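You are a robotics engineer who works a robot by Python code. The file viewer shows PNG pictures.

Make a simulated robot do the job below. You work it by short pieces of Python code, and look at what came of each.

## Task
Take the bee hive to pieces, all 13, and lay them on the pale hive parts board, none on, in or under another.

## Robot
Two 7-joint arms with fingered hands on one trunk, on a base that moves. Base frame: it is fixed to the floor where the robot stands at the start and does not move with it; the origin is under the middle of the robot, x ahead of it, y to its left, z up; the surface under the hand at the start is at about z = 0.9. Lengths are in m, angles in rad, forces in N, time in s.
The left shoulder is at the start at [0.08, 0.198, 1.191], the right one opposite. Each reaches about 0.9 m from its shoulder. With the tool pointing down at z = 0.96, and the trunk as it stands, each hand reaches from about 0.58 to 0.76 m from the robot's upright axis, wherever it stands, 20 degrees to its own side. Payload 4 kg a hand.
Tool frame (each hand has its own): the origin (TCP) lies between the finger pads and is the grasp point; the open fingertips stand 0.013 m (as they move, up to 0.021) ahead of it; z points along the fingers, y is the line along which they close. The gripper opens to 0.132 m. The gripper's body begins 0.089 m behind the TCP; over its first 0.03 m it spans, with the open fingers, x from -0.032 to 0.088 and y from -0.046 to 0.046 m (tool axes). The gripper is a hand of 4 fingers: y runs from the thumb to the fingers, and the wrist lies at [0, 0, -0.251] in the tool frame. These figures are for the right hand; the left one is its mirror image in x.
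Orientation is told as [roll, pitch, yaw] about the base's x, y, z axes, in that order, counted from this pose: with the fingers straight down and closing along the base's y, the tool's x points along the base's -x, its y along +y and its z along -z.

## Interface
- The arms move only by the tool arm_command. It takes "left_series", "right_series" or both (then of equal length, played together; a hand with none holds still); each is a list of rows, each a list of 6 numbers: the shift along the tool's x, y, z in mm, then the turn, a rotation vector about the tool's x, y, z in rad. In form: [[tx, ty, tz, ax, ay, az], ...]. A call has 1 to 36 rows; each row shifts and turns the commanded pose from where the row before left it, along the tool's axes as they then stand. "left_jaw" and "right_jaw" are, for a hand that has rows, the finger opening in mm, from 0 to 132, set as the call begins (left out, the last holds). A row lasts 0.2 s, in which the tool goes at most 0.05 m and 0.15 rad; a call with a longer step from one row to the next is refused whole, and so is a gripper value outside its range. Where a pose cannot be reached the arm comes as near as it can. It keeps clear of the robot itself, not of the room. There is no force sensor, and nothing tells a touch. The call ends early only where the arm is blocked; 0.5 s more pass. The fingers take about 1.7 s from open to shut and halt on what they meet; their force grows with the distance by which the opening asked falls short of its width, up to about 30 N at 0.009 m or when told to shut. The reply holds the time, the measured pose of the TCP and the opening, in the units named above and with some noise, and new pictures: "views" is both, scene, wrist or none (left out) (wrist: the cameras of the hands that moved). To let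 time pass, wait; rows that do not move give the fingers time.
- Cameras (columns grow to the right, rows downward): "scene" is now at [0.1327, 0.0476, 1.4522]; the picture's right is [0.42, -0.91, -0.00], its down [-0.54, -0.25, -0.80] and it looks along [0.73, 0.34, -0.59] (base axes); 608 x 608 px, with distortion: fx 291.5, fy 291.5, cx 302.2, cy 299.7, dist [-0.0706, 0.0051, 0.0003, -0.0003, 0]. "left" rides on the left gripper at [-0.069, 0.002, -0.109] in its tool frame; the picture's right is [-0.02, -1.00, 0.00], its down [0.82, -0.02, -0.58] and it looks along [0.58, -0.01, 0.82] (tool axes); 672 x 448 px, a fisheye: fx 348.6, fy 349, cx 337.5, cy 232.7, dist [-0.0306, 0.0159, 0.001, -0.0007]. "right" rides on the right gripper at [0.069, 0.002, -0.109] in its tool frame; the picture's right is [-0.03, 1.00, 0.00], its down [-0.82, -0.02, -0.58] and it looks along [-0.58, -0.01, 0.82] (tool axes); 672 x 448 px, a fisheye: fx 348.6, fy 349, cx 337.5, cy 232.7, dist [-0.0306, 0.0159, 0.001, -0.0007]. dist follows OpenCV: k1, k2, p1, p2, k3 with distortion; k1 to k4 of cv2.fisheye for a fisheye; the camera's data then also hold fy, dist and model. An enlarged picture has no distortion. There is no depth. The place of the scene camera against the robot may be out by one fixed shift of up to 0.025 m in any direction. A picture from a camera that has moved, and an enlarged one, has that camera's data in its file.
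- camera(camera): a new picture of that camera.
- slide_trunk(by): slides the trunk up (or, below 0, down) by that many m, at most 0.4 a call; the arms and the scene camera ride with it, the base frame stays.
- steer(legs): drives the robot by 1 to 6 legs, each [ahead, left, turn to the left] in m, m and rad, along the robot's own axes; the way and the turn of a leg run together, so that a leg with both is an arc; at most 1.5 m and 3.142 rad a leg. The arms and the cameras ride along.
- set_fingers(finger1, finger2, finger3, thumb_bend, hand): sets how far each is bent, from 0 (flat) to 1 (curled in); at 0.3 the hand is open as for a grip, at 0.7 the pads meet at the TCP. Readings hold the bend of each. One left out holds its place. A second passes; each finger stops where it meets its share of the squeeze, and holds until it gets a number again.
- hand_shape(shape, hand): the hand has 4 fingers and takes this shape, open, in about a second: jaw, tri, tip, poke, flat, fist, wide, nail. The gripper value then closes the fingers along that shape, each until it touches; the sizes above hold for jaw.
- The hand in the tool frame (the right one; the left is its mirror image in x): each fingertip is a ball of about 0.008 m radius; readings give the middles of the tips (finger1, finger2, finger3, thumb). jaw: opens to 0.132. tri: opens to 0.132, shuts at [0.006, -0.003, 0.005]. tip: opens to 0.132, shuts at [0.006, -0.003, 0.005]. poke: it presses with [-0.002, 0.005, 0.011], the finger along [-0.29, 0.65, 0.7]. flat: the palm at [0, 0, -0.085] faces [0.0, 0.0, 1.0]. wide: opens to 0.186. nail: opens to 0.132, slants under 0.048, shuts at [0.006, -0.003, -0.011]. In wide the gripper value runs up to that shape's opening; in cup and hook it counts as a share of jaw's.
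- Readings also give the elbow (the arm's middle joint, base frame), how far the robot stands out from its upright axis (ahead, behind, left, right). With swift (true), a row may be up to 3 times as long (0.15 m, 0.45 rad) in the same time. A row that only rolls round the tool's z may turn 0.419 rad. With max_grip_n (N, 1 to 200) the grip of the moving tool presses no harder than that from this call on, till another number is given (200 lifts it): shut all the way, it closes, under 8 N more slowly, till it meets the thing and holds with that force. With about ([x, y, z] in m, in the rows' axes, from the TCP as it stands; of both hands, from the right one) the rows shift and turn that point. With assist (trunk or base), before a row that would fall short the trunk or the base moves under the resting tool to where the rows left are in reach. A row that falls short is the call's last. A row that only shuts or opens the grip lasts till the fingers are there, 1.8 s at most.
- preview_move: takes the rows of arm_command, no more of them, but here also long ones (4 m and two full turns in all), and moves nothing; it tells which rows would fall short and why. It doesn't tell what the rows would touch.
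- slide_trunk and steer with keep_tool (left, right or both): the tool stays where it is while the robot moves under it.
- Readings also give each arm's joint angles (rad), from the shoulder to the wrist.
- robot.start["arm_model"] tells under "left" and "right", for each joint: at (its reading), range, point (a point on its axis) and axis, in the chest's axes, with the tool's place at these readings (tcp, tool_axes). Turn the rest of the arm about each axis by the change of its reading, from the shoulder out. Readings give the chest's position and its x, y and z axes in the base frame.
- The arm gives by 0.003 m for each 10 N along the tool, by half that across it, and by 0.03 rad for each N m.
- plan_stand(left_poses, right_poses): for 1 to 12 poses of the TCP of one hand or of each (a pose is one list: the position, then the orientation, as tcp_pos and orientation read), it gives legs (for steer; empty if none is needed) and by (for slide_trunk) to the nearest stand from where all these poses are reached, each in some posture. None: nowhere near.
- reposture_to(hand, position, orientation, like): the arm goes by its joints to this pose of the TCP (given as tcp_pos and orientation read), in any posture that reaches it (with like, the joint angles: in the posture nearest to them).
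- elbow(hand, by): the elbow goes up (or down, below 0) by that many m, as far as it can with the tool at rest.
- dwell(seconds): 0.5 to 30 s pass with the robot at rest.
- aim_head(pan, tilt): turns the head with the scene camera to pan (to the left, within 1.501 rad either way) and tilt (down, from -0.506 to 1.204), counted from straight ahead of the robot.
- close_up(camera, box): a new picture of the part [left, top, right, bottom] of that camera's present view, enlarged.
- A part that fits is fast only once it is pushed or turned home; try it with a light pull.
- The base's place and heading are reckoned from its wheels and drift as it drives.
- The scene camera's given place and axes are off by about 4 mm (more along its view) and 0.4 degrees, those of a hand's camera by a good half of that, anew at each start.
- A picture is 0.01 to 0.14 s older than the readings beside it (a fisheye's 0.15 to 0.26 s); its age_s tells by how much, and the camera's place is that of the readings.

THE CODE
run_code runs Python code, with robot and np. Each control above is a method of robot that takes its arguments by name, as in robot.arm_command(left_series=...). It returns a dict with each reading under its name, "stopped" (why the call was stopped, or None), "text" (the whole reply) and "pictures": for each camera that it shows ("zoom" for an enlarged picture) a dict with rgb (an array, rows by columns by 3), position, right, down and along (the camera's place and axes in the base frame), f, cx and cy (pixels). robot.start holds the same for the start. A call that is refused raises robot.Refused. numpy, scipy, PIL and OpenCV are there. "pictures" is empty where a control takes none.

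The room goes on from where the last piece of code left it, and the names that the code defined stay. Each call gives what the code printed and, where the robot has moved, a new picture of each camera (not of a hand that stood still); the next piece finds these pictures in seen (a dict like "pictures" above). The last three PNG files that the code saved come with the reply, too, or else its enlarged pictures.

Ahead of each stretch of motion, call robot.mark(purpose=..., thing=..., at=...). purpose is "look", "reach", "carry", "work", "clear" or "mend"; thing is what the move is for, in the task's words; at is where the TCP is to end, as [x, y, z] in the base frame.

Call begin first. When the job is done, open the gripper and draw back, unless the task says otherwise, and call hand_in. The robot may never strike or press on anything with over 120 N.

Request:
begin()

```text
The code runs in /workdir/runs/start0.
time_s: 0.0
left_tcp_pos: [0.5018, 0.4285, 0.9858]
left_orientation: [0.001, -0.001, -0.001]
left_finger_gap: 0.1319
left_shape: jaw
left_bend: [0.3, 0.3, 0.3, 0.3]
left_fingertips: [[-0.0185, 0.0737, 0.0052], [0.0181, 0.0738, 0.0044], [0.0183, -0.0737, 0.0051], [-0.0175, -0.0742, 0.0045]]
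left_joint angles: [0.503, 0.304, 1.674, 0.075, 1.251, -2.813, 2.32]
left_elbow: [0.247, 0.2893, 1.1294]
right_tcp_pos: [0.631, -0.0776, 0.987]
right_orientation: [-0.001, 0.001, -0.001]
right_finger_gap: 0.132
right_shape: jaw
right_bend: [0.3, 0.3, 0.3, 0.3]
right_fingertips: [[0.0186, 0.0738, 0.0049], [-0.0179, 0.074, 0.004], [-0.0178, -0.0728, 0.0046], [0.0185, -0.0732, 0.0055]]
right_joint angles: [-0.215, 0.742, 0.974, 0.349, 1.843, 2.864, 0.487]
right_elbow: [0.3492, -0.139, 1.129]
trunk travel left (down, up): [-0.601, 0.239]
robot x, y, heading: [-0.0004, -0.0009, 0.002]
stands out: [0.691, 0.275, 0.512, 0.277]
chest position: [0.003, 0.0005, 1.1901]
chest axes: [[1.0, 0.0, -0.0031], [0.0, 1.0, -0.0011], [0.0031, 0.0011, 1.0]]
head pan, tilt: [0.438, 0.634]
at 0 s; pictures: scene, right, left
```

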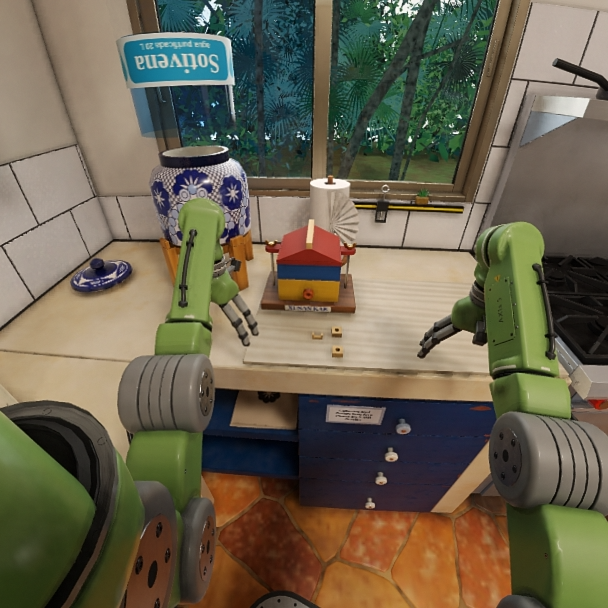

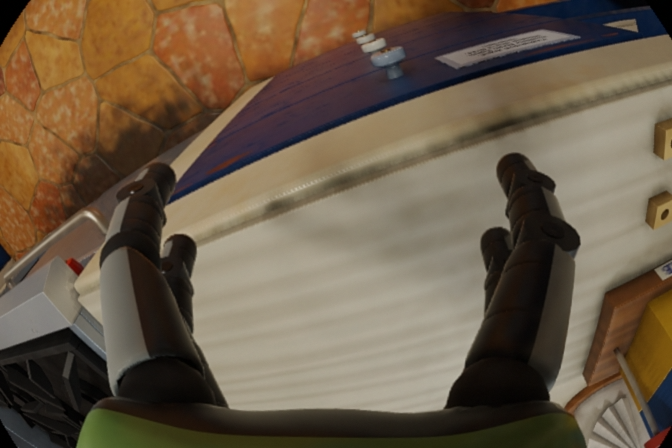

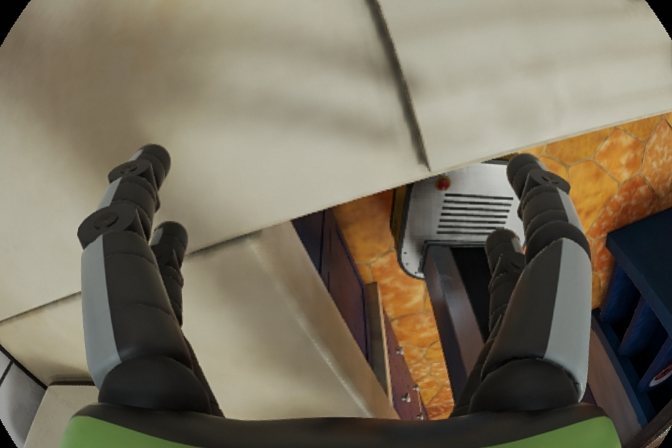

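```python
from PIL import Image
import json
def sv(p,n): Image.fromarray(p['rgb']).save(n)
print(robot.start.keys())
print(robot.start['arm_model'])
r=robot.close_up(camera='scene',box=[250,210,370,330]); z1=r['pictures']['zoom']; sv(z1,'z1.png'); print({k:v for k,v in z1.items() if k!='rgb'}, z1['rgb'].shape)
r=robot.close_up(camera='scene',box=[230,170,510,450]); z2=r['pictures']['zoom']; sv(z2,'z2.png')
r=robot.close_up(camera='scene',box=[290,290,390,390]); z3=r['pictures']['zoom']; sv(z3,'z3.png')
print(r['text'])
```

```text
dict_keys(['stopped', 'text', 'time_s', 'left_tcp_pos', 'left_orientation', 'left_finger_gap', 'left_shape', 'left_bend', 'left_fingertips', 'left_joint angles', 'left_elbow', 'right_tcp_pos', 'right_orientation', 'right_finger_gap', 'right_shape', 'right_bend', 'right_fingertips', 'right_joint angles', 'right_elbow', 'trunk travel left (down, up)', 'robot x, y, heading', 'stands out', 'chest position', 'chest axes', 'head pan, tilt', 'pictures', 'arm_model'])
{'left': {'at': [0.50283, 0.30316, 1.67307, 0.07505, 1.2521, -2.81417, 2.31937], 'range': [[-1.8675, 1.8675], [-1.15192, 2.16421], [-0.45379, 1.65806], [0.03491, 2.56563], [-2.86234, 2.86234], [-2.86234, 2.86234], [-3.00197, 3.00197]], 'point': [[0.076, 0.1962, 0.1006], [0.0763, 0.1963, 0.0006], [0.1207, 0.2206, -0.1595], [0.2432, 0.288, -0.0597], [0.3336, 0.3378, -0.0462], [0.4945, 0.4263, 0.0503], [0.4949, 0.4265, -0.0197]], 'axis': [[-0.0031, -0.0011, 1.0], [0.482, -0.8762, 0.0006], [0.482, -0.8762, 0.0006], [0.482, -0.8762, 0.0006], [-0.7755, -0.4269, -0.4651], [-0.5924, -0.6352, 0.4955], [-0.0057, -0.0021, 1.0]], 'slides': [False, False, False, False, False, False, False], 'tcp': [0.4959, 0.4269, -0.2011], 'tool_axes': [[-1.0, 0.0005, -0.0057], [0.0004, 1.0, 0.0021], [0.0057, 0.0021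, -1.0]]}, 'right': {'at': [-0.21502, 0.74107, 0.97372, 0.34854, 1.84237, 2.86443, 0.48677], 'range': [[-1.8675, 1.8675], [-1.15192, 2.16421], [-0.45379, 1.65806], [0.03491, 2.56563], [-2.86234, 2.86234], [-2.86234, 2.86234], [-3.00197, 3.00197]], 'point': [[0.076, -0.1989, 0.1002], [0.0763, -0.1988, 0.0002], [0.1874, -0.1745, -0.1234], [0.3446, -0.1402, -0.0631], [0.4452, -0.1182, -0.0483], [0.6235, -0.0793, 0.0504], [0.6239, -0.0792, -0.0196]], 'axis': [[0.0031, 0.0011, -1.0], [0.2133, -0.977, -0.0004], [0.2133, -0.977, -0.0004], [0.2133, -0.977, -0.0004], [0.8594, 0.1875, 0.4757], [0.7679, 0.4056, -0.4957], [0.0052, 0.0011, -1.0]], 'slides': [False, False, False, False, False, False, False], 'tcp': [0.6248, -0.079, -0.201], 'tool_axes': [[-1.0, 0.0, -0.0052], [0.0, 1.0, 0.0011], [0.0052, 0.0011, -1.0]]}}
{'position': array([0.1327, 0.0476, 1.4522]), 'right': array([ 4.250e-01, -9.052e-01, -4.000e-04]), 'down': array([-0.5383, -0.2524, -0.8041]), 'along': array([ 0.7278,  0.3419, -0.5945]), 'f': 1461.7, 'cx': 263.9, 'cy': 455.2, 'age_s': 0.026} (608, 608, 3)
6.00 times; it has an f, cx and cy of its own
at 0 s; pictures: z1.png, z2.png, z3.png
```

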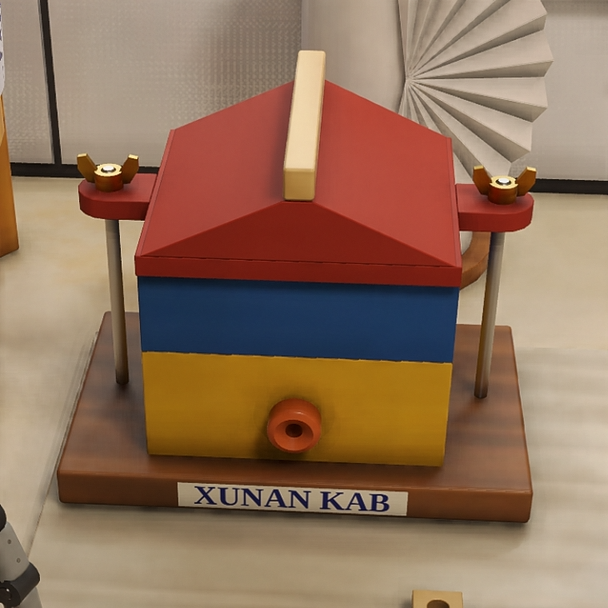

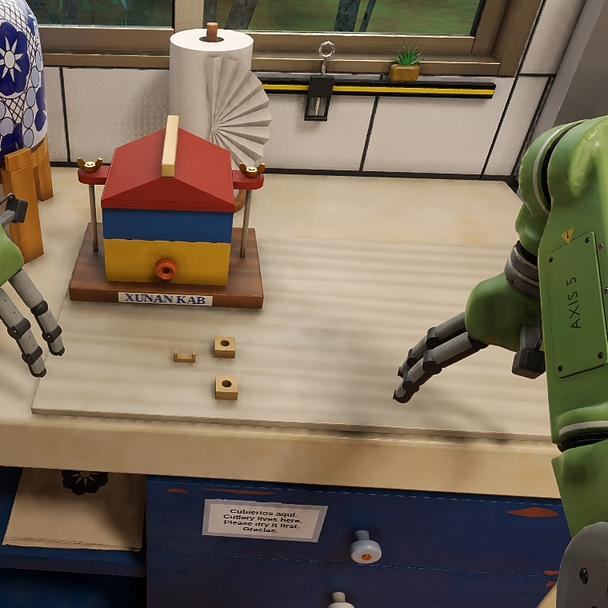

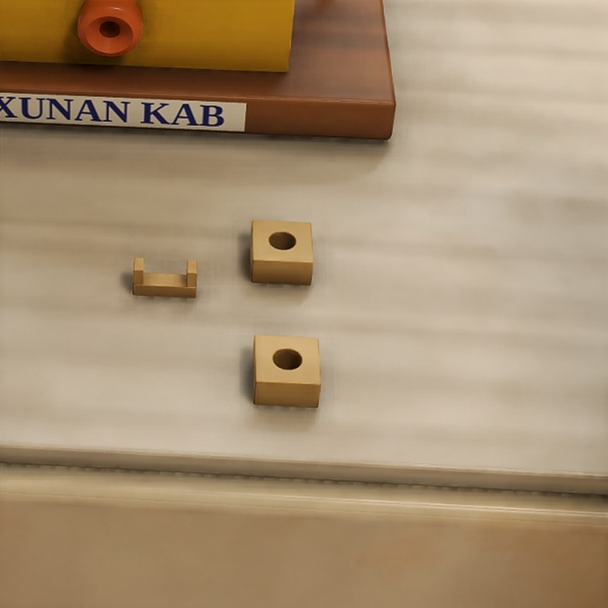

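```python
Z={}
def zoom(box,name,cam='scene'):
    r=robot.close_up(camera=cam,box=box); p=r['pictures']['zoom']; Z[name]=p; sv(p,name+'.png'); return p
zoom([330,220,490,380],'z4')
zoom([440,240,608,408],'z5')
zoom([190,240,320,370],'z6')
print(robot.start['pictures']['scene'].keys())
```

```text
dict_keys(['position', 'right', 'down', 'along', 'f', 'cx', 'cy', 'fy', 'dist', 'model', 'age_s', 'rgb'])
at 0 s; pictures: z4.png, z5.png, z6.png
```

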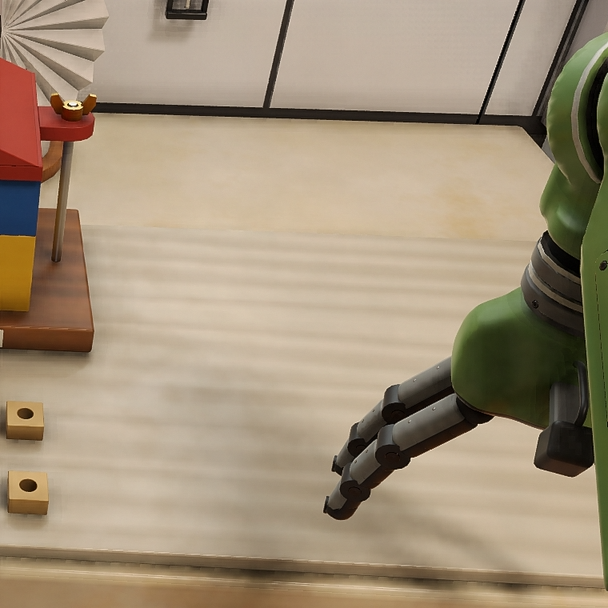

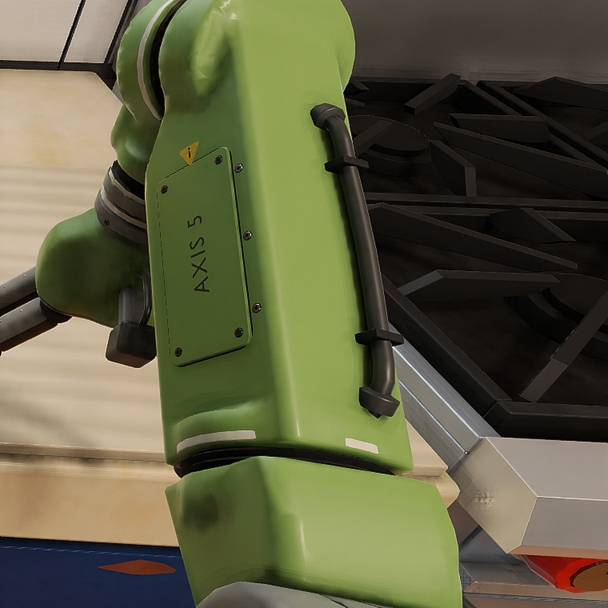

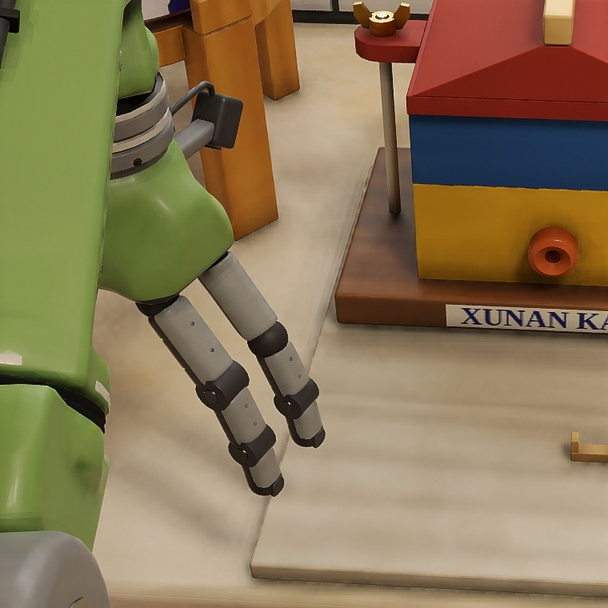

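```python
import cv2
from scipy.spatial.transform import Rotation as Rot
np.set_printoptions(precision=4,suppress=True,linewidth=150)
S0=robot.start['pictures']
for k,p in S0.items(): print(k,{a:b for a,b in p.items() if a!='rgb'})
def ray(p,u,v):
    fx=p['f']; fy=p.get('fy',fx)
    K=np.array([[fx,0,p['cx']],[0,fy,p['cy']],[0,0,1.]])
    pt=np.array([[[u,v]]],float)
    if p.get('dist') is None: x,y=(u-p['cx'])/fx,(v-p['cy'])/fy
    elif 'fish' in str(p.get('model')): x,y=cv2.fisheye.undistortPoints(pt,K,np.array(p['dist'],float)[:4].reshape(4,1))[0,0]
    else: x,y=cv2.undistortPointsIter(pt,K,np.array(p['dist'],float),None,None,(3,50,1e-9))[0,0]
    d=x*np.array(p['right'])+y*np.array(p['down'])+np.array(p['along'])
    return np.array(p['position'],float),d/np.linalg.norm(d)
def onz(p,u,v,z):
    o,d=ray(p,u,v); return o+d*(z-o[2])/d[2]
def proj(p,X):
    X=np.atleast_2d(X)-np.array(p['position']); c=np.stack([X@np.array(p['right']),X@np.array(p['down']),X@np.array(p['along'])],1)
    fx=p['f']; fy=p.get('fy',fx); K=np.array([[fx,0,p['cx']],[0,fy,p['cy']],[0,0,1.]])
    if p.get('dist') is None: return np.stack([fx*c[:,0]/c[:,2]+p['cx'],fy*c[:,1]/c[:,2]+p['cy']],1)
    if 'fish' in str(p.get('model')): return cv2.fisheye.projectPoints(c.reshape(-1,1,3),np.zeros(3),np.zeros(3),K,np.array(p['dist'],float)[:4])[0].reshape(-1,2)
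    return cv2.projectPoints(c,np.zeros(3),np.zeros(3),K,np.array(p['dist'],float))[0].reshape(-1,2)
def tri(*obs):
    A=np.zeros((3,3));b=np.zeros(3);rs=[]
    for p,u,v in obs:
        o,d=ray(p,u,v);M=np.eye(3)-np.outer(d,d);A+=M;b+=M@o;rs.append((o,M))
    X=np.linalg.solve(A,b); return X,[round(float(np.linalg.norm(M@(X-o))),4) for o,M in rs]
R0=np.diag([-1.,1,-1])
def Rof(o): return Rot.from_euler('xyz',o).as_matrix()@R0
def oof(R): return Rot.from_matrix(R@R0.T).as_euler('xyz')
st=robot.start
for h in ['left','right']:
    T=np.array(st[h+'_tcp_pos'])+np.array(st[h+'_fingertips'])@Rof(st[h+'_orientation']).T
    print(h,T); print(proj(Z['z4' if h=='right' else 'z6'],T))
for n,(p,u,v) in {'boardFL':(Z['z6'],252,566),'board back':(Z['z4'],90,225),'board back2':(Z['z4'],535,242),'boardfront':(Z['z4'],600,572),'boardFR':(Z['z5'],445,465),'baseFL':(z1,60,503),'baseFR':(z1,531,522),'blk1':(z3,282,284),'blk2':(z3,287,406),'cradle':(z3,164,297)}.items(): print(n,onz(p,u,v,0.9))
p=S0['right']
print(tri((z3,282,241),(p,664,215)))
```

```text
scene {'position': array([0.1327, 0.0476, 1.4522]), 'right': array([ 0.425 , -0.9052, -0.0004]), 'down': array([-0.5383, -0.2524, -0.8041]), 'along': array([ 0.7278,  0.3419, -0.5945]), 'f': 291.5, 'cx': 302.2, 'cy': 299.7, 'fy': 291.5, 'dist': array([-0.0706,  0.0051,  0.0003, -0.0003,  0.    ]), 'model': 'radial', 'age_s': 0.026}
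right {'position': array([ 0.5625, -0.0744,  1.0963]), 'right': array([ 0.024 ,  0.9997, -0.0011]), 'down': array([ 0.8174, -0.019 ,  0.5759]), 'along': array([ 0.5757, -0.0147, -0.8176]), 'f': 348.6, 'cx': 337.5, 'cy': 232.7, 'fy': 349.0, 'dist': array([-0.0306,  0.0159,  0.001 , -0.0007]), 'model': 'fisheye', 'age_s': 0.222}
left {'position': array([0.5716, 0.4293, 1.0962]), 'right': array([ 0.0247, -0.9997, -0.0007]), 'down': array([-0.8159, -0.0205,  0.5778]), 'along': array([-0.5778, -0.0137, -0.8161]), 'f': 348.6, 'cx': 337.5, 'cy': 232.7, 'fy': 349.0, 'dist': array([-0.0306,  0.0159,  0.001 , -0.0007]), 'model': 'fisheye', 'age_s': 0.206}
left [[0.5204 0.5022 0.9807]
 [0.4838 0.5023 0.9815]
 [0.4834 0.3548 0.9806]
 [0.5192 0.3543 0.9812]]
[[ 63.3664 383.4448]
 [ 14.777  424.6121]
 [254.6964 515.9594]
 [296.7314 467.2436]]
right [[ 0.6125 -0.0038  0.982 ]
 [ 0.649  -0.0036  0.9829]
 [ 0.6487 -0.1504  0.9825]
 [ 0.6124 -0.1508  0.9816]]
[[333.5883 533.3895]
 [341.3392 490.0254]
 [618.9462 573.8104]
 [623.826  624.7944]]
boardFL [0.5123 0.3878 0.9   ]
board back [1.0032 0.251  0.9   ]
board back2 [ 1.1533 -0.1404  0.9   ]
boardfront [ 0.7358 -0.1741  0.9   ]
boardFR [ 0.8089 -0.3678  0.9   ]
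baseFL [0.7117 0.4567 0.9   ]
baseFR [0.8157 0.1919 0.9   ]
blk1 [0.6934 0.2071 0.9   ]
blk2 [0.6252 0.1804 0.9   ]
cradle [0.6631 0.2521 0.9   ]
(array([0.6768, 0.2039, 0.9303]), [0.0081, 0.0081])
at 0 s; pictures: none, as the robot has not moved
```

```python
zoom([540,90,672,260],'r1','right')
zoom([520,250,672,448],'r2','right')
zoom([290,30,490,230],'l1','left')
for n in ['r1','r2','l1']: print({a:b for a,b in Z[n].items() if a!='rgb'},Z[n]['rgb'].shape)
```

```text
{'position': array([ 0.5625, -0.0744,  1.0963]), 'right': array([ 0.024 ,  0.9997, -0.0011]), 'down': array([ 0.8174, -0.019 ,  0.5759]), 'along': array([ 0.5757, -0.0147, -0.8176]), 'f': 694.1, 'cx': -461.9, 'cy': 535.7, 'age_s': 0.222} (672, 672, 3)
{'position': array([ 0.5625, -0.0744,  1.0963]), 'right': array([ 0.024 ,  0.9997, -0.0011]), 'down': array([ 0.8174, -0.019 ,  0.5759]), 'along': array([ 0.5757, -0.0147, -0.8176]), 'f': 321.6, 'cx': -18.0, 'cy': -18.0, 'age_s': 0.222} (672, 672, 3)
{'position': array([0.5716, 0.4293, 1.0962]), 'right': array([ 0.0247, -0.9997, -0.0007]), 'down': array([-0.8159, -0.0205,  0.5778]), 'along': array([-0.5778, -0.0137, -0.8161]), 'f': 938.9, 'cx': 153.8, 'cy': 679.0, 'age_s': 0.206} (672, 672, 3)
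at 0 s; pictures: r1.png, r2.png, l1.png
```

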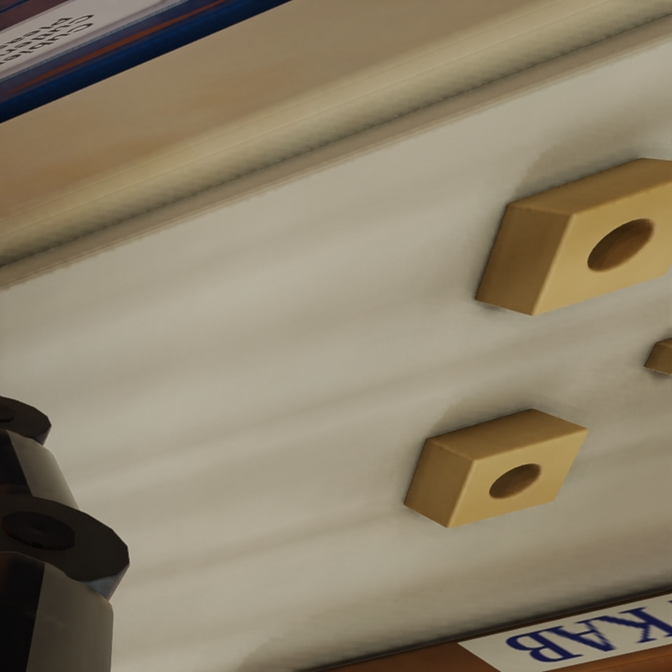

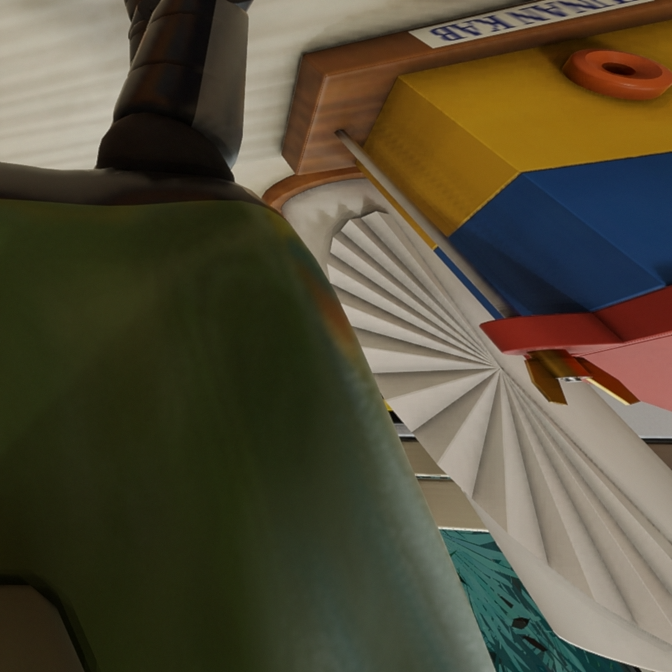

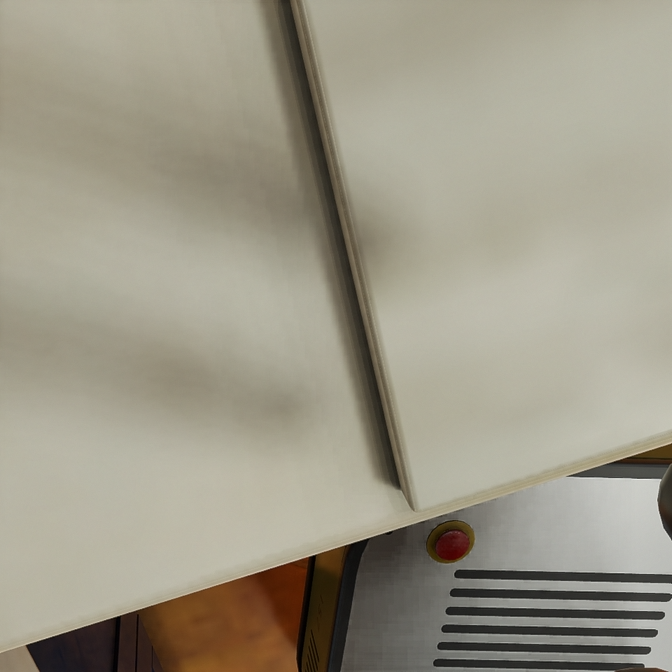

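```python
zoom([402,320,452,370],'t1')
zoom([222,305,272,355],'t2')
zoom([328,228,368,268],'t3')
for n in ['t1','t2','t3']: print({a:b for a,b in Z[n].items() if a!='rgb'},Z[n]['rgb'].shape)
for h,n in [('left','t2'),('right','t1')]:
    T=np.array(st[h+'_tcp_pos'])+np.array(st[h+'_fingertips'])@Rof(st[h+'_orientation']).T
    print(proj(Z[n],T))
```

```text
{'position': array([0.1327, 0.0476, 1.4522]), 'right': array([ 0.425 , -0.9052, -0.0004]), 'down': array([-0.5383, -0.2524, -0.8041]), 'along': array([ 0.7278,  0.3419, -0.5945]), 'f': 3366.2, 'cx': -1163.1, 'cy': -229.9, 'age_s': 0.026} (608, 608, 3)
{'position': array([0.1327, 0.0476, 1.4522]), 'right': array([ 0.425 , -0.9052, -0.0004]), 'down': array([-0.5383, -0.2524, -0.8041]), 'along': array([ 0.7278,  0.3419, -0.5945]), 'f': 3505.7, 'cx': 971.3, 'cy': -63.1, 'age_s': 0.026} (608, 608, 3)
{'position': array([0.1327, 0.0476, 1.4522]), 'right': array([ 0.425 , -0.9052, -0.0004]), 'down': array([-0.5383, -0.2524, -0.8041]), 'along': array([ 0.7278,  0.3419, -0.5945]), 'f': 3741.8, 'cx': -287.5, 'cy': 971.4, 'age_s': 0.026} (608, 608, 3)
[[-232.6416  208.9726]
 [-359.3353  316.3137]
 [ 266.2396  554.4962]
 [ 375.8431  427.4728]]
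[[ 217.3065  501.3939]
 [ 241.909   363.7493]
 [1123.0788  629.6963]
 [1138.5682  791.5278]]
at 0 s; pictures: t1.png, t2.png, t3.png
```

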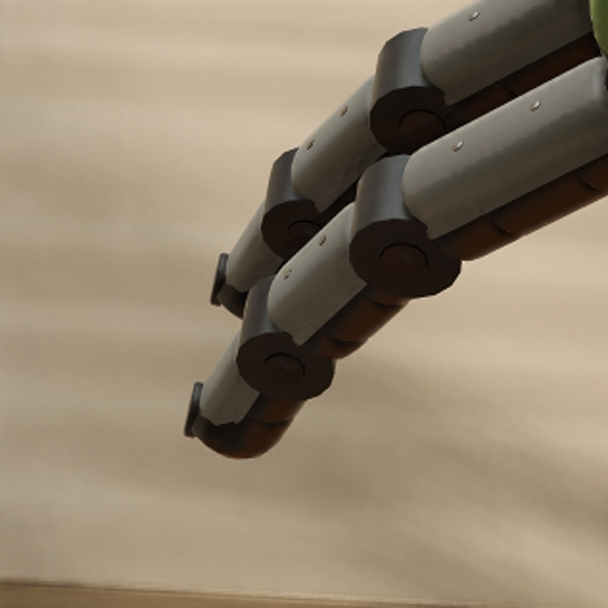

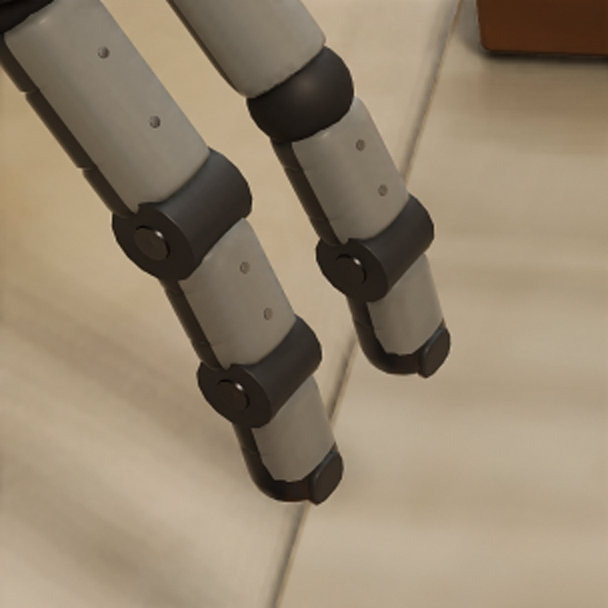

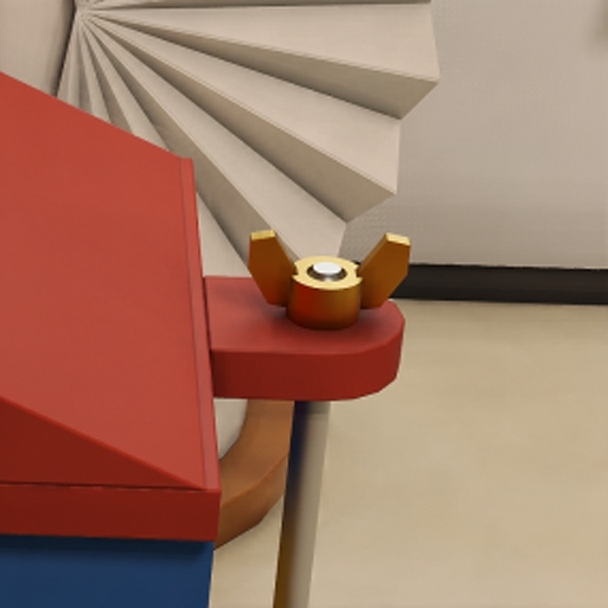

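```python
from scipy.optimize import least_squares
def adj(p,dt,dr):
    q=dict(p);R=Rot.from_rotvec(dr).as_matrix()
    q['position']=np.array(p['position'])+dt
    for k in ['right','down','along']: q[k]=R@np.array(p[k])
    return q
TL=np.array(st['left_tcp_pos'])+np.array(st['left_fingertips'])@Rof(st['left_orientation']).T
TR=np.array(st['right_tcp_pos'])+np.array(st['right_fingertips'])@Rof(st['right_orientation']).T
Z.update(z1=z1,z2=z2,z3=z3)
known=[('t1',240,414,TR[0]),('t2',295,460,TL[2]),('t2',403,335,TL[3])]
cor={'b2hole':(('z3',287.5,359),('r1',620,244)),'b2FR':(('z3',320,384),('r1',573,213)),'b2BR':(('z3',319,339),('r1',533,315)),'b2FRb':(('z3',319,407),('r1',510,205)),
'b1hole':(('z3',282,241),('r1',515,481)),'b1FR':(('z3',313,263),('r1',474,460)),'b1BR':(('z3',311,223),('r1',449,527)),'b1FL':(('z3',252,260),('r1',587,428)),'b1FRb':(('z3',312,285),('r1',427,438)),'b1FLb':(('z3',252,282),('r1',531,409)),
'baseFRb':(('z1',529,522),('r2',303,54)),'baseFR':(('z1',532,486),('r2',325,72)),'baseBR':(('z1',511,326),('r2',298,172)),'rodR':(('z1',481,395),('r2',340,133)),'yFRb':(('z1',444,466),('r2',400,75)),'yFR':(('z1',453,362),('r2',521,172)),'entr':(('z1',294,429),('r2',619,69)),
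'boardFL':(('z6',251,566),('l1',415,510))}
def cams(x):
    def C(n):
        if n[0] in 'zt': return adj(Z[n],x[0:3],x[3:6])
        if n[0]=='r': return adj(Z[n],x[6:9],x[9:12])
        return adj(Z[n],x[12:15],x[15:18])
    return C
def res(x):
    C=cams(x);out=[]
    for n,u,v,X in known:
        o,d=ray(C(n),u,v); out+=list(np.cross(X-o,d)/0.001)
    for k,(a,b) in cor.items():
        o1,d1=ray(C(a[0]),*a[1:]);o2,d2=ray(C(b[0]),*b[1:]);nn=np.cross(d1,d2);out.append((o2-o1)@nn/np.linalg.norm(nn)/0.0008)
    out+=list(x[0:3]/0.015)+list(x[3:6]/0.005)+list(x[6:9]/0.0015)+list(x[9:12]/0.004)+list(x[12:15]/0.0015)+list(x[15:18]/0.004)
    return np.array(out)
s=least_squares(res,np.zeros(18));X0=s.x;print(X0,s.cost); print(np.sqrt(np.diag(np.linalg.inv(s.jac.T@s.jac))))
C=cams(X0)
for k,(a,b) in cor.items(): print(k,tri((C(a[0]),*a[1:]),(C(b[0]),*b[1:])))
```

```text
[-0.0074 -0.0005 -0.0117 -0.0012  0.0053  0.0032 -0.0004 -0.0015  0.0003 -0.0034 -0.0038  0.0008 -0.0011  0.0014  0.0001  0.0018  0.0015 -0.0013] 32.49535491873416
[0.0021 0.0033 0.0025 0.0039 0.0038 0.0037 0.0013 0.0012 0.0013 0.0034 0.0034 0.0036 0.0013 0.0012 0.0015 0.0038 0.0039 0.0039]
b2hole (array([0.6073, 0.1807, 0.9202]), [0.0002, 0.0002])
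b2FR (array([0.6003, 0.1644, 0.9199]), [0.0003, 0.0003])
b2BR (array([0.6237, 0.173 , 0.9203]), [0.0002, 0.0002])
b2FRb (array([0.6004, 0.1639, 0.9073]), [0.0002, 0.0002])
b1hole (array([0.6731, 0.2068, 0.9201]), [0.0003, 0.0003])
b1FR (array([0.6659, 0.1901, 0.9199]), [0.0003, 0.0003])
b1BR (array([0.6891, 0.1991, 0.9205]), [0.0003, 0.0003])
b1FL (array([0.6566, 0.2145, 0.9195]), [0.0001, 0.0001])
b1FRb (array([0.6655, 0.1894, 0.9073]), [0.0002, 0.0002])
b1FLb (array([0.6567, 0.2137, 0.9068]), [0.0002, 0.0002])
baseFRb (array([0.773 , 0.1872, 0.9106]), [0.0003, 0.0003])
baseFR (array([0.7743, 0.1889, 0.9318]), [0.0024, 0.0024])
baseBR (array([0.934 , 0.2518, 0.9333]), [0.0007, 0.0007])
rodR (array([0.8511, 0.2438, 0.9345]), [0.0014, 0.0014])
yFRb (array([0.7705, 0.2394, 0.9352]), [0.0001, 0.0001])
yFR (array([0.7729, 0.2404, 1.0044]), [0.0001, 0.0001])
entr (array([0.7313, 0.3162, 0.9631]), [0.0001, 0.0001])
boardFL (array([0.4843, 0.3731, 0.9103]), [0.0003, 0.0003])
at 0 s; pictures: none, as the robot has not moved
```

```python
zb=0.908
a=onz(C('z6'),251,566,zb);b=onz(C('z4'),600,572,zb);print(a,b,np.degrees(np.arctan2(*(b-a)[[1,0]]))+90)
a2=onz(C('z1'),58,470,.933);b2=onz(C('z1'),532,486,.933);print(a2,b2,np.degrees(np.arctan2(*(b2-a2)[[1,0]]))+90)
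TH=np.radians(21.3)
ef=np.array([np.cos(TH),np.sin(TH),0]);el=np.array([-np.sin(TH),np.cos(TH),0]);ez=np.array([0,0,1.])
RC=np.stack([ef,el,ez],1)
def toC(X): return np.asarray(X)@RC
def frC(c): return RC@np.asarray(c,float)
def onf(p,u,v,f):
    o,d=ray(p,u,v); return o+d*(f-o@ef)/(d@ef)
for n,(p,u,v,z) in {'boardFL':('z6',251,566,zb),'board back':('z4',90,225,zb),'board back2':('z4',535,242,zb),'boardfront':('z4',600,572,zb),'boardFR':('z5',445,465,zb),'baseFL':('z1',58,470,.933),'baseFR':('z1',532,486,.933),'baseBR':('z1',511,326,.933),'baseBL':('z1',104,312,.933),'rodL':('z1',122,382,.933),'rodR':('z1',481,395,.933),'yFL':('z1',148,455,.933),'yFR':('z1',444,466,.933),'blk1':('z3',282,241,.92),'blk2':('z3',287.5,359,.92),'cradleFL':('z3',133,295,zb),'cradleFR':('z3',196,297,zb),'wall':('z4',300,115,.9),'dispenser leg':('z6',277,221,.9)}.items(): print(n,toC(onz(C(p),u,v,z)))
fy=toC(onz(C('z1'),444,466,.933))[0]
for n,(u,v) in {'yTL':(142,351),'yTR':(453,362),'bTL':(138,278),'bTR':(458,288),'entr':(294,426)}.items(): print(n,toC(onf(C('z1'),u,v,fy)))
fr=toC(onz(C('z1'),481,395,.933))[0]
for n,(u,v) in {'rodtopL':(109,168),'rodtopR':(504,180),'wingL1':(83,155),'wingL2':(133,155),'wingR1':(479,167),'wingR2':(530,168),'earR':(534,203)}.items(): print(n,toC(onf(C('z1'),u,v,fr)))
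for n,(u,v) in {'rodtop':(326,268),'w1':(262,234),'w2':(398,238),'hub l':(291,274),'hub r':(361,276),'hubbot r':(358,315)}.items(): print(n,toC(onf(C('t3'),u,v,fr)))
print('robot',toC([0,0,0]))
```

```text
[0.4857 0.3747 0.908 ] [ 0.7016 -0.1644  0.908 ] 21.8284015929176
[0.6755 0.4388 0.933 ] [0.7767 0.1891 0.933 ] 22.050244135565336
boardFL [0.5886 0.1727 0.908 ]
board back [ 0.9772 -0.1196  0.908 ]
board back2 [ 0.9758 -0.5199  0.908 ]
boardfront [ 0.594 -0.408  0.908]
boardFR [ 0.5924 -0.6063  0.908 ]
baseFL [0.7888 0.1634 0.933 ]
baseFR [ 0.7923 -0.1059  0.933 ]
baseBR [ 0.9634 -0.1052  0.933 ]
baseBL [0.9629 0.1646 0.933 ]
rodL [0.8807 0.1402 0.933 ]
rodR [ 0.8815 -0.0817  0.933 ]
yFL [0.8065 0.1139 0.933 ]
yFR [ 0.8076 -0.057   0.933 ]
blk1 [ 0.7019 -0.0518  0.92  ]
blk2 [ 0.6319 -0.0523  0.92  ]
cradleFL [0.6764 0.0119 0.908 ]
cradleFR [ 0.677  -0.0152  0.908 ]
wall [ 1.2344 -0.3715  0.9   ]
dispenser leg [0.9119 0.2313 0.9   ]
yTL [0.8076 0.1139 1.0038]
yTR [ 0.8076 -0.0568  1.0041]
bTL [0.8076 0.1137 1.0499]
bTR [ 0.8076 -0.0559  1.0505]
entr [0.8076 0.0295 0.957 ]
rodtopL [0.8815 0.139  1.0775]
rodtopR [ 0.8815 -0.0818  1.0773]
wingL1 [0.8815 0.1532 1.0849]
wingL2 [0.8815 0.1249 1.0858]
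wingR1 [ 0.8815 -0.0674  1.0847]
wingR2 [ 0.8815 -0.0953  1.085 ]
earR [ 0.8815 -0.0997  1.0639]
rodtop [ 0.8815 -0.0816  1.0771]
w1 [ 0.8815 -0.0672  1.0846]
w2 [ 0.8815 -0.0962  1.0846]
hub l [ 0.8815 -0.0742  1.0754]
hub r [ 0.8815 -0.0893  1.0754]
hubbot r [ 0.8815 -0.0896  1.0661]
robot [0. 0. 0.]
at 0 s; pictures: none, as the robot has not moved
```

```python
TH=np.radians(21.8)
ef=np.array([np.cos(TH),np.sin(TH),0]);el=np.array([-np.sin(TH),np.cos(TH),0]);RC=np.stack([ef,el,ez],1)
sc=adj(S0['scene'],X0[:3],X0[3:6]);lc=adj(S0['left'],X0[12:15],X0[15:18]);rc=adj(S0['right'],X0[6:9],X0[9:12])
print('left counter',toC(onz(lc,293,224,.9)),toC(onz(lc,390,418,.9)),toC(onz(lc,600,130,.9)))
print('base',[toC(onz(lc,u,v,.25)) for u,v in [(397,200),(400,270),(440,170)]])
print('legs',toC(onz(C('z6'),277,221,.9)),toC(onz(C('z6'),235,238,.9)),toC(onz(C('z6'),298,93,.9)),toC(onz(C('z6'),270,99,.9)))
zoom([130,130,290,290],'d1');zoom([280,165,380,265],'d2')
AM=robot.start['arm_model']
def fk(h,q,full=False):
    m=AM[h];R=np.eye(3);t=np.zeros(3);P=[];A=[]
    for i in range(7):
        a=np.array(m['axis'][i]);a=a/np.linalg.norm(a);p=np.array(m['point'][i])
        P.append(R@p+t);A.append(R@a)
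        Ri=Rot.from_rotvec(a*(q[i]-m['at'][i])).as_matrix()
        t=t+R@(p-Ri@p);R=R@Ri
    X=R@np.array(m['tcp'])+t;Rt=R@np.array(m['tool_axes']).T
    return (X,Rt,np.array(P),np.array(A)) if full else (X,Rt)
def ik(h,X,R,q0,it=60):
    lo,hi=np.array(AM[h]['range']).T;q=np.clip(np.array(q0,float),lo,hi)
    for k in range(it):
        x,r,P,A=fk(h,q,True);e=np.r_[X-x,0.3*Rot.from_matrix(R@r.T).as_rotvec()]
        if np.linalg.norm(e)<3e-4: break
        J=np.vstack([np.cross(A,x-P).T,0.3*A.T]);free=np.ones(7,bool)
        for _ in range(4):
            Jf=J*free;dq=Jf.T@np.linalg.solve(Jf@Jf.T+2e-4*np.eye(6),e)
            bad=((q<=lo+1e-6)&(dq<0))|((q>=hi-1e-6)&(dq>0))
            if not bad.any():break
            free&=~bad
        dq*=min(1,0.4/max(1e-9,np.abs(dq).max()));q=np.clip(q+dq,lo,hi)
    return q,np.linalg.norm(e)
q0=np.array(AM['right']['at'])
for z in [-0.52,-0.47,-0.42,-0.37,-0.32,-0.27,-0.22,-0.17]:
    row=''
    q=q0
    for r_ in np.arange(0.2,0.9,0.03):
        q1,e=ik('right',np.array([r_,-0.2,z]),R0,q0);row+='#' if e<1e-3 else '.'
    print(z,row)
print(np.arange(0.2,0.9,0.03))
```

```text
left counter [0.5765 0.2632 0.9   ] [0.2469 0.278  0.9   ] [0.5781 0.0299 0.9   ]
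base [array([0.1747, 0.2028, 0.25  ]), array([-0.0845,  0.2605,  0.25  ]), array([0.2267, 0.0627, 0.25  ])]
legs [0.9139 0.2234 0.9   ] [0.8912 0.2483 0.9   ] [1.0999 0.2452 0.9   ] [1.0886 0.2661 0.9   ]
-0.52 ################........
-0.47 #################.......
-0.42 #################.......
-0.37 ...###############......
-0.32 .........#########......
-0.27 ...........#######......
-0.22 ............######......
-0.17 ..............####......
[0.2  0.23 0.26 0.29 0.32 0.35 0.38 0.41 0.44 0.47 0.5  0.53 0.56 0.59 0.62 0.65 0.68 0.71 0.74 0.77 0.8  0.83 0.86 0.89]
at 0 s; pictures: d1.png, d2.png
```

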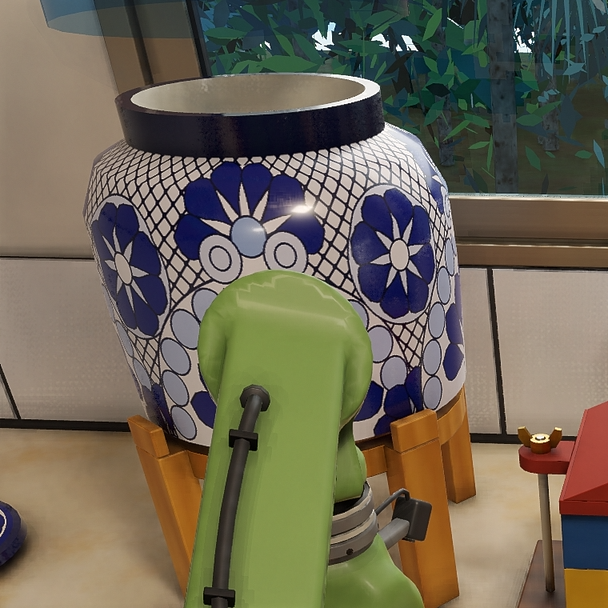

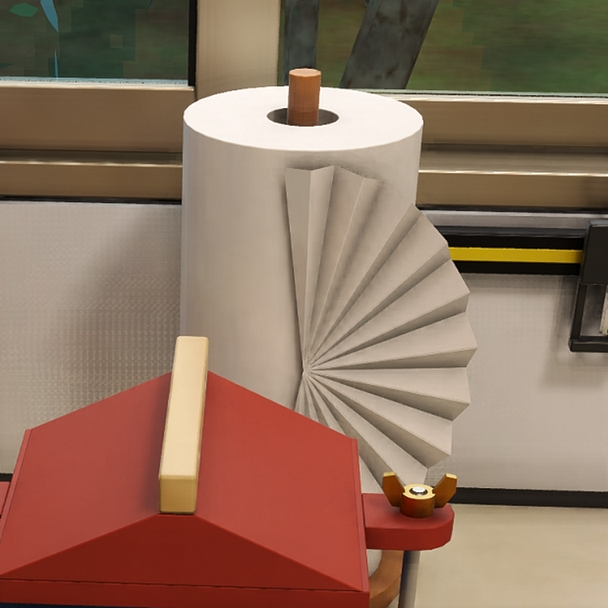

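```python
print('knob top',toC(tri((sc,403,428),(rc,387,57))[0]),'low',toC(tri((sc,370,503),(rc,363,37))[0]))
print('cab floor',toC(onz(sc,300,508,0.0)),toC(onz(sc,430,514,0.0)))
for z in [.15,.25,.35]: print('base front',z,onz(sc,283,591,z),onz(lc,440,170,z),onz(lc,393,230,z),onz(lc,410,278,z))
d1=adj(Z['d1'],X0[:3],X0[3:6])
for (u,v) in [(465,330),(452,200),(84,190),(125,380),(384,100),(116,110)]:
    for f in [0.98,1.0,1.02]: print((u,v),toC(onf(d1,u,v,f)),end=' ')
    print()
for (u,v) in [(234,70),(122,70)]: print('bottle',toC(onf(sc,u,v,1.0)))
d2=adj(Z['d2'],X0[:3],X0[3:6])
print('towel',toC(tri((d2,304,373),(C('r2'),499,369))[0]))
print(toC(onf(d2,305,70,1.13)),toC(onf(d2,183,120,1.13)),toC(onf(d2,423,120,1.13)))
for n,(u,v,f) in {'gable':(300,201,.802),'eaveR':(462,266,.802),'eaveRb':(461,286,.802),'eaveL':(135,256,.802),'handle front top':(299,170,.81)}.items(): print(n,toC(onf(C('z1'),u,v,f)))
zoom([250,560,330,608],'b1')
```

```text
knob top [ 0.5534 -0.2468  0.7091] low [ 0.562  -0.2429  0.1206]
cab floor [0.5631 0.0352 0.    ] [ 0.5623 -0.5219  0.    ]
base front 0.15 [0.2206 0.1635 0.15  ] [0.142  0.1084 0.15  ] [-0.0859  0.2322  0.15  ] [-0.3032  0.1402  0.15  ]
base front 0.25 [0.2133 0.1545 0.25  ] [0.1872 0.1424 0.25  ] [-0.0166  0.2532  0.25  ] [-0.2109  0.1709  0.25  ]
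base front 0.35 [0.2059 0.1455 0.35  ] [0.2325 0.1765 0.35  ] [0.0528 0.2742 0.35  ] [-0.1185  0.2016  0.35  ]
(465, 330) [0.98   0.2061 1.1259] (465, 330) [1.     0.2111 1.1184] (465, 330) [1.02  0.216 1.111] 
(452, 200) [0.98   0.205  1.2289] (452, 200) [1.     0.21   1.2239] (452, 200) [1.02   0.2149 1.2189] 
(84, 190) [0.98   0.4983 1.2324] (84, 190) [1.     0.5101 1.2275] (84, 190) [1.02   0.522  1.2226] 
(125, 380) [0.98   0.5142 1.0745] (125, 380) [1.     0.5264 1.0658] (125, 380) [1.02   0.5386 1.0572] 
(384, 100) [0.98   0.2477 1.2985] (384, 100) [1.     0.2537 1.2951] (384, 100) [1.02   0.2596 1.2918] 
(116, 110) [0.98   0.4541 1.2899] (116, 110) [1.     0.4649 1.2864] (116, 110) [1.02   0.4757 1.2828] 
bottle [1.     0.2174 1.4854]
bottle [1.     0.5081 1.499 ]
towel [ 1.0601 -0.0408  1.0608]
[ 1.13   -0.0333  1.203 ] [1.13   0.0327 1.1759] [ 1.13   -0.0995  1.1779]
gable [0.802  0.0207 1.1011]
eaveR [ 0.802  -0.0635  1.0665]
eaveRb [ 0.802  -0.0639  1.0547]
eaveL [0.802  0.1064 1.0668]
handle front top [0.81   0.0217 1.1143]
at 0 s; pictures: b1.png
```

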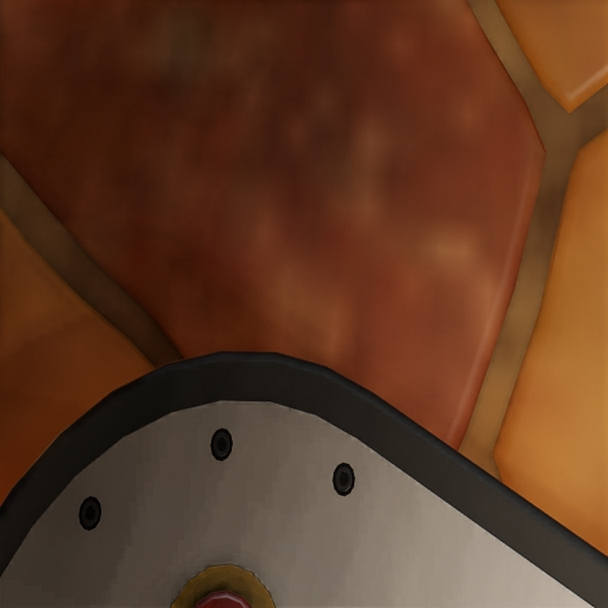

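```python
robot.mark(purpose='reach',thing='right wing nut of the bee hive',at=list(frC([0.89,-0.128,1.217])))
r=robot.slide_trunk(by=0.23,keep_tool='left');print(r['text'])
r=robot.steer(legs=[[0.266,0.0,0.379]],keep_tool='left');print(r['text'])
r=robot.aim_head(pan=-0.1,tilt=0.98);print(r['text'])
last=r
```

```text
time_s: 2.7
left_tcp_pos: [0.5017, 0.4293, 0.9846]
left_orientation: [0.001, 0.001, -0.001]
left_finger_gap: 0.1319
left_shape: jaw
left_bend: [0.3, 0.3, 0.3, 0.3]
left_fingertips: [[-0.0185, 0.0737, 0.0052], [0.0181, 0.0738, 0.0044], [0.0183, -0.0737, 0.0051], [-0.0175, -0.0742, 0.0045]]
left_joint angles: [0.504, 0.264, 1.663, 0.11, 1.206, -2.765, 2.272]
left_elbow: [0.2462, 0.2904, 1.1331]
right_tcp_pos: [0.6307, -0.0774, 1.0132]
right_orientation: [-0.001, 0.001, -0.001]
right_finger_gap: 0.132
right_shape: jaw
right_bend: [0.3, 0.3, 0.3, 0.3]
right_fingertips: [[0.0186, 0.0738, 0.0049], [-0.0179, 0.074, 0.004], [-0.0178, -0.0728, 0.0046], [0.0185, -0.0732, 0.0055]]
right_joint angles: [-0.215, 0.778, 1.007, 0.279, 1.84, 2.866, 0.485]
right_elbow: [0.3469, -0.1405, 1.1566]
right hand out of reach, approached as far as the arm can: row 1
trunk travel left (down, up): [-0.613, 0.227]
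robot x, y, heading: [-0.0004, -0.0009, 0.002]
stands out: [0.691, 0.275, 0.513, 0.277]
chest position: [0.0035, 0.0006, 1.2037]
chest axes: [[1.0, 0.0, -0.0031], [0.0, 1.0, -0.0011], [0.0031, 0.0011, 1.0]]
head pan, tilt: [0.438, 0.634]
time_s: 4.2
left_tcp_pos: [0.5032, 0.4299, 0.9845]
left_orientation: [-0.001, 0.001, -0.001]
left_finger_gap: 0.1319
left_shape: jaw
left_bend: [0.3, 0.3, 0.3, 0.3]
left_fingertips: [[-0.0185, 0.0737, 0.0052], [0.0181, 0.0738, 0.0044], [0.0183, -0.0737, 0.0051], [-0.0175, -0.0742, 0.0045]]
left_joint angles: [0.494, 0.23, 1.691, 0.131, 1.262, -2.824, 2.323]
left_elbow: [0.2487, 0.2883, 1.1305]
right_tcp_pos: [0.6427, -0.0678, 1.0134]
right_orientation: [-0.002, 0.003, 0.015]
right_finger_gap: 0.132
right_shape: jaw
right_bend: [0.3, 0.3, 0.3, 0.3]
right_fingertips: [[0.0186, 0.0738, 0.0049], [-0.0179, 0.074, 0.004], [-0.0178, -0.0728, 0.0046], [0.0185, -0.0732, 0.0055]]
right_joint angles: [-0.215, 0.787, 1.007, 0.267, 1.836, 2.869, 0.482]
right_elbow: [0.3607, -0.1346, 1.1537]
trunk travel left (down, up): [-0.61, 0.23]
robot x, y, heading: [0.0132, -0.0008, 0.02]
stands out: [0.692, 0.275, 0.506, 0.277]
chest position: [0.0156, 0.0019, 1.2009]
chest axes: [[0.9999, 0.0149, -0.0039], [-0.0149, 0.9999, -0.0012], [0.0039, 0.0012, 1.0]]
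head pan, tilt: [0.438, 0.634]
cut short: leg 1
time_s: 5.5
left_tcp_pos: [0.5014, 0.4286, 0.9849]
left_orientation: [-0.001, -0.001, -0.001]
left_finger_gap: 0.1319
left_shape: jaw
left_bend: [0.3, 0.3, 0.3, 0.3]
left_fingertips: [[-0.0185, 0.0737, 0.0052], [0.0181, 0.0738, 0.0044], [0.0183, -0.0737, 0.0051], [-0.0175, -0.0742, 0.0045]]
left_joint angles: [0.496, 0.23, 1.693, 0.131, 1.264, -2.824, 2.323]
left_elbow: [0.2487, 0.2883, 1.1305]
right_tcp_pos: [0.6422, -0.0677, 1.0129]
right_orientation: [-0.002, 0.001, 0.017]
right_finger_gap: 0.132
right_shape: jaw
right_bend: [0.3, 0.3, 0.3, 0.3]
right_fingertips: [[0.0186, 0.0738, 0.0049], [-0.0179, 0.074, 0.004], [-0.0178, -0.0728, 0.0046], [0.0185, -0.0732, 0.0055]]
right_joint angles: [-0.215, 0.787, 1.009, 0.267, 1.836, 2.869, 0.482]
right_elbow: [0.3607, -0.1346, 1.1537]
trunk travel left (down, up): [-0.61, 0.23]
robot x, y, heading: [0.0132, -0.0008, 0.02]
stands out: [0.691, 0.275, 0.506, 0.277]
chest position: [0.0142, 0.0021, 1.2007]
chest axes: [[0.9999, 0.0149, -0.0031], [-0.0149, 0.9999, -0.0011], [0.0031, 0.0011, 1.0]]
head pan, tilt: [-0.096, 0.979]
at 6 s; pictures: scene, right
```

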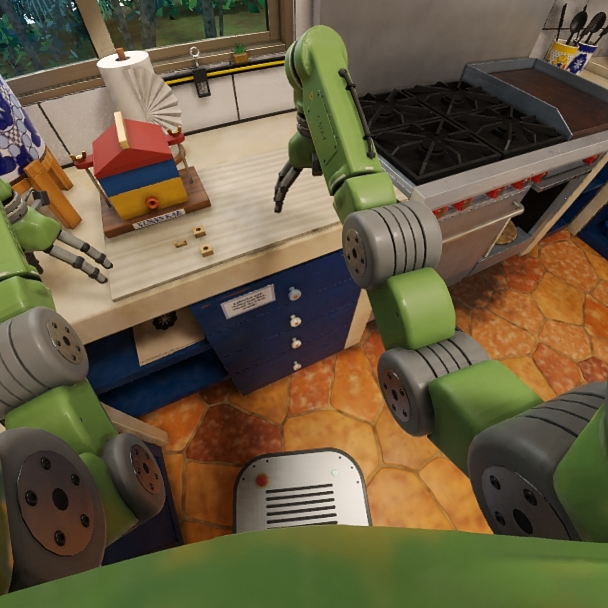

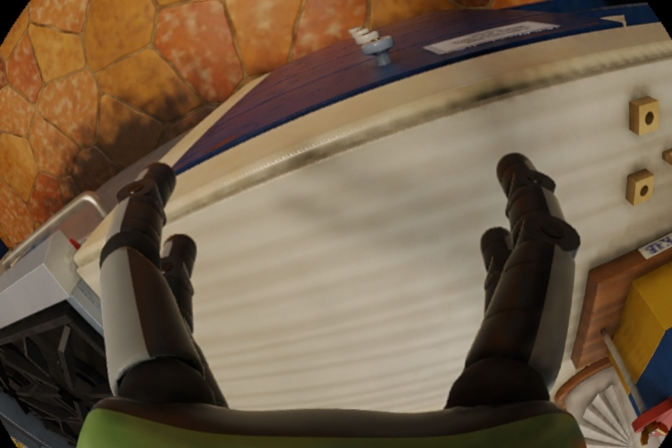

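```python
from scipy.spatial.transform import Slerp
from scipy.interpolate import PchipInterpolator
def pose(h,r=None):
    r=r or last; return np.array(r[h+'_tcp_pos']),Rof(r[h+'_orientation'])
def brief(r):
    global last; last=r
    print('t',r['time_s'],'stopped',r['stopped'],'chest',np.round(toC(r['chest position']),4))
    for h in ['left','right']:
        o=r[h+'_orientation'];print(' ',h,toC(r[h+'_tcp_pos']),'rp',o[:2],'yawC',round(np.degrees(o[2]-TH),1),'gap',r[h+'_finger_gap'],'q',r[h+'_joint angles'])
    ex=[l for l in r['text'].split('\n') if not any(l.startswith(k) for k in ['time_s','left_','right_','trunk travel','robot x','stands out','chest ','head pan'])]
    if ex: print('  !!',ex)
    return r
def RD(yaw,tilt=None):
    # tool down, yaw in degrees in the counter's axes; tilt = rotvec (deg) in counter axes applied after
    R=Rot.from_euler('z',TH+np.radians(yaw)).as_matrix()@R0
    if tilt is not None: R=Rot.from_rotvec(RC@np.radians(tilt)).as_matrix()@R
    return R
def rows_from(P0,Rr0,poses):
    rows=[];p,R=P0,Rr0
    for p1,R1 in poses:
        rows.append([float(x) for x in np.r_[R.T@(p1-p)*1000,Rot.from_matrix(R.T@R1).as_rotvec()]]);p,R=p1,R1
    return rows
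def sample(P0,Rr0,wps,n=None,v=0.04,w=0.14,ease=True):
    # wps: list of (pos, R[, speed factor]); smooth path, returns list of poses
    P=[P0]+[np.array(x[0],float) for x in wps];Rs=[Rr0]+[x[1] for x in wps]
    d=[max(np.linalg.norm(P[i+1]-P[i])/(wps[i][2] if len(wps[i])>2 else v),Rot.from_matrix(Rs[i].T@Rs[i+1]).magnitude()/w,1e-3) for i in range(len(wps))]
    s=np.r_[0,np.cumsum(d)];f=PchipInterpolator(s,np.array(P)) if len(P)>2 else (lambda t:P[0]+np.outer(t/s[-1],P[1]-P[0]))
    sl=Slerp(s,Rot.from_matrix(np.array(Rs)))
    N=n or max(1,int(np.ceil(s[-1]))+(1 if ease and s[-1]>2 else 0))
    while True:
        wts=np.ones(N)
        if ease and N>2: wts[0]=wts[-1]=0.5
        t=np.clip(np.cumsum(wts)/wts.sum()*s[-1],0,s[-1]);out=list(zip(f(t),sl(t).as_matrix()))
        rw=np.array(rows_from(P0,Rr0,out))
        if np.linalg.norm(rw[:,:3],axis=1).max()<49.5 and np.linalg.norm(rw[:,3:],axis=1).max()<0.149: return out
        N+=1
def mkrows(left=None,right=None,**k):
    S={h:sample(*pose(h),w_,**k) for h,w_ in (('left',left),('right',right)) if w_}
    n=max(len(s) for s in S.values());k.pop('n',None)
    for h,w_ in (('left',left),('right',right)):
        if w_ and len(S[h])<n: S[h]=sample(*pose(h),w_,n=n,**k)
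    return {h+'_series':rows_from(*pose(h),S[h]) for h in S}
def pv(rows):
    t=robot.preview_move(**rows)['text'];print('preview',{k:len(v) for k,v in rows.items()},t);return t
robot.mark(purpose='reach',thing='right wing nut of the bee hive',at=[0.642,-0.068,1.24])
brief(robot.slide_trunk(by=0.225))
cp=np.array(last['chest position'])
rows=mkrows(left=[(cp+np.array([0.565,0.205,-0.215]),Rot.from_euler('z',-0.5).as_matrix()@R0)])
pv(rows)
```

```text
t 8.7 stopped None chest [ 0.0145 -0.0039  1.423 ]
  left [0.627  0.2126 1.2095] rp [-0.001, -0.001] yawC -21.9 gap 0.1319 q [0.496, 0.232, 1.693, 0.133, 1.281, -2.843, 2.34]
  right [ 0.5717 -0.3009  1.2374] rp [-0.002, 0.003] yawC -20.8 gap 0.132 q [-0.216, 0.792, 1.016, 0.255, 1.84, 2.868, 0.485]
preview {'left_series': 7} left hand would fall short: row 1, 2 (row 1: joint 3, 6 at its end (1 is at the shoulder); short by 0.01 m and 0.017 rad; another posture of the arm reaches the last pose; with assist the robot looks for a place from which the rows are in reach)
left fingertips at the last pose, as now bent (base frame): [[0.629, 0.261, 1.204], [0.598, 0.278, 1.204], [0.527, 0.148, 1.204], [0.558, 0.131, 1.204]]
at 9 s; pictures: scene, right, left
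```

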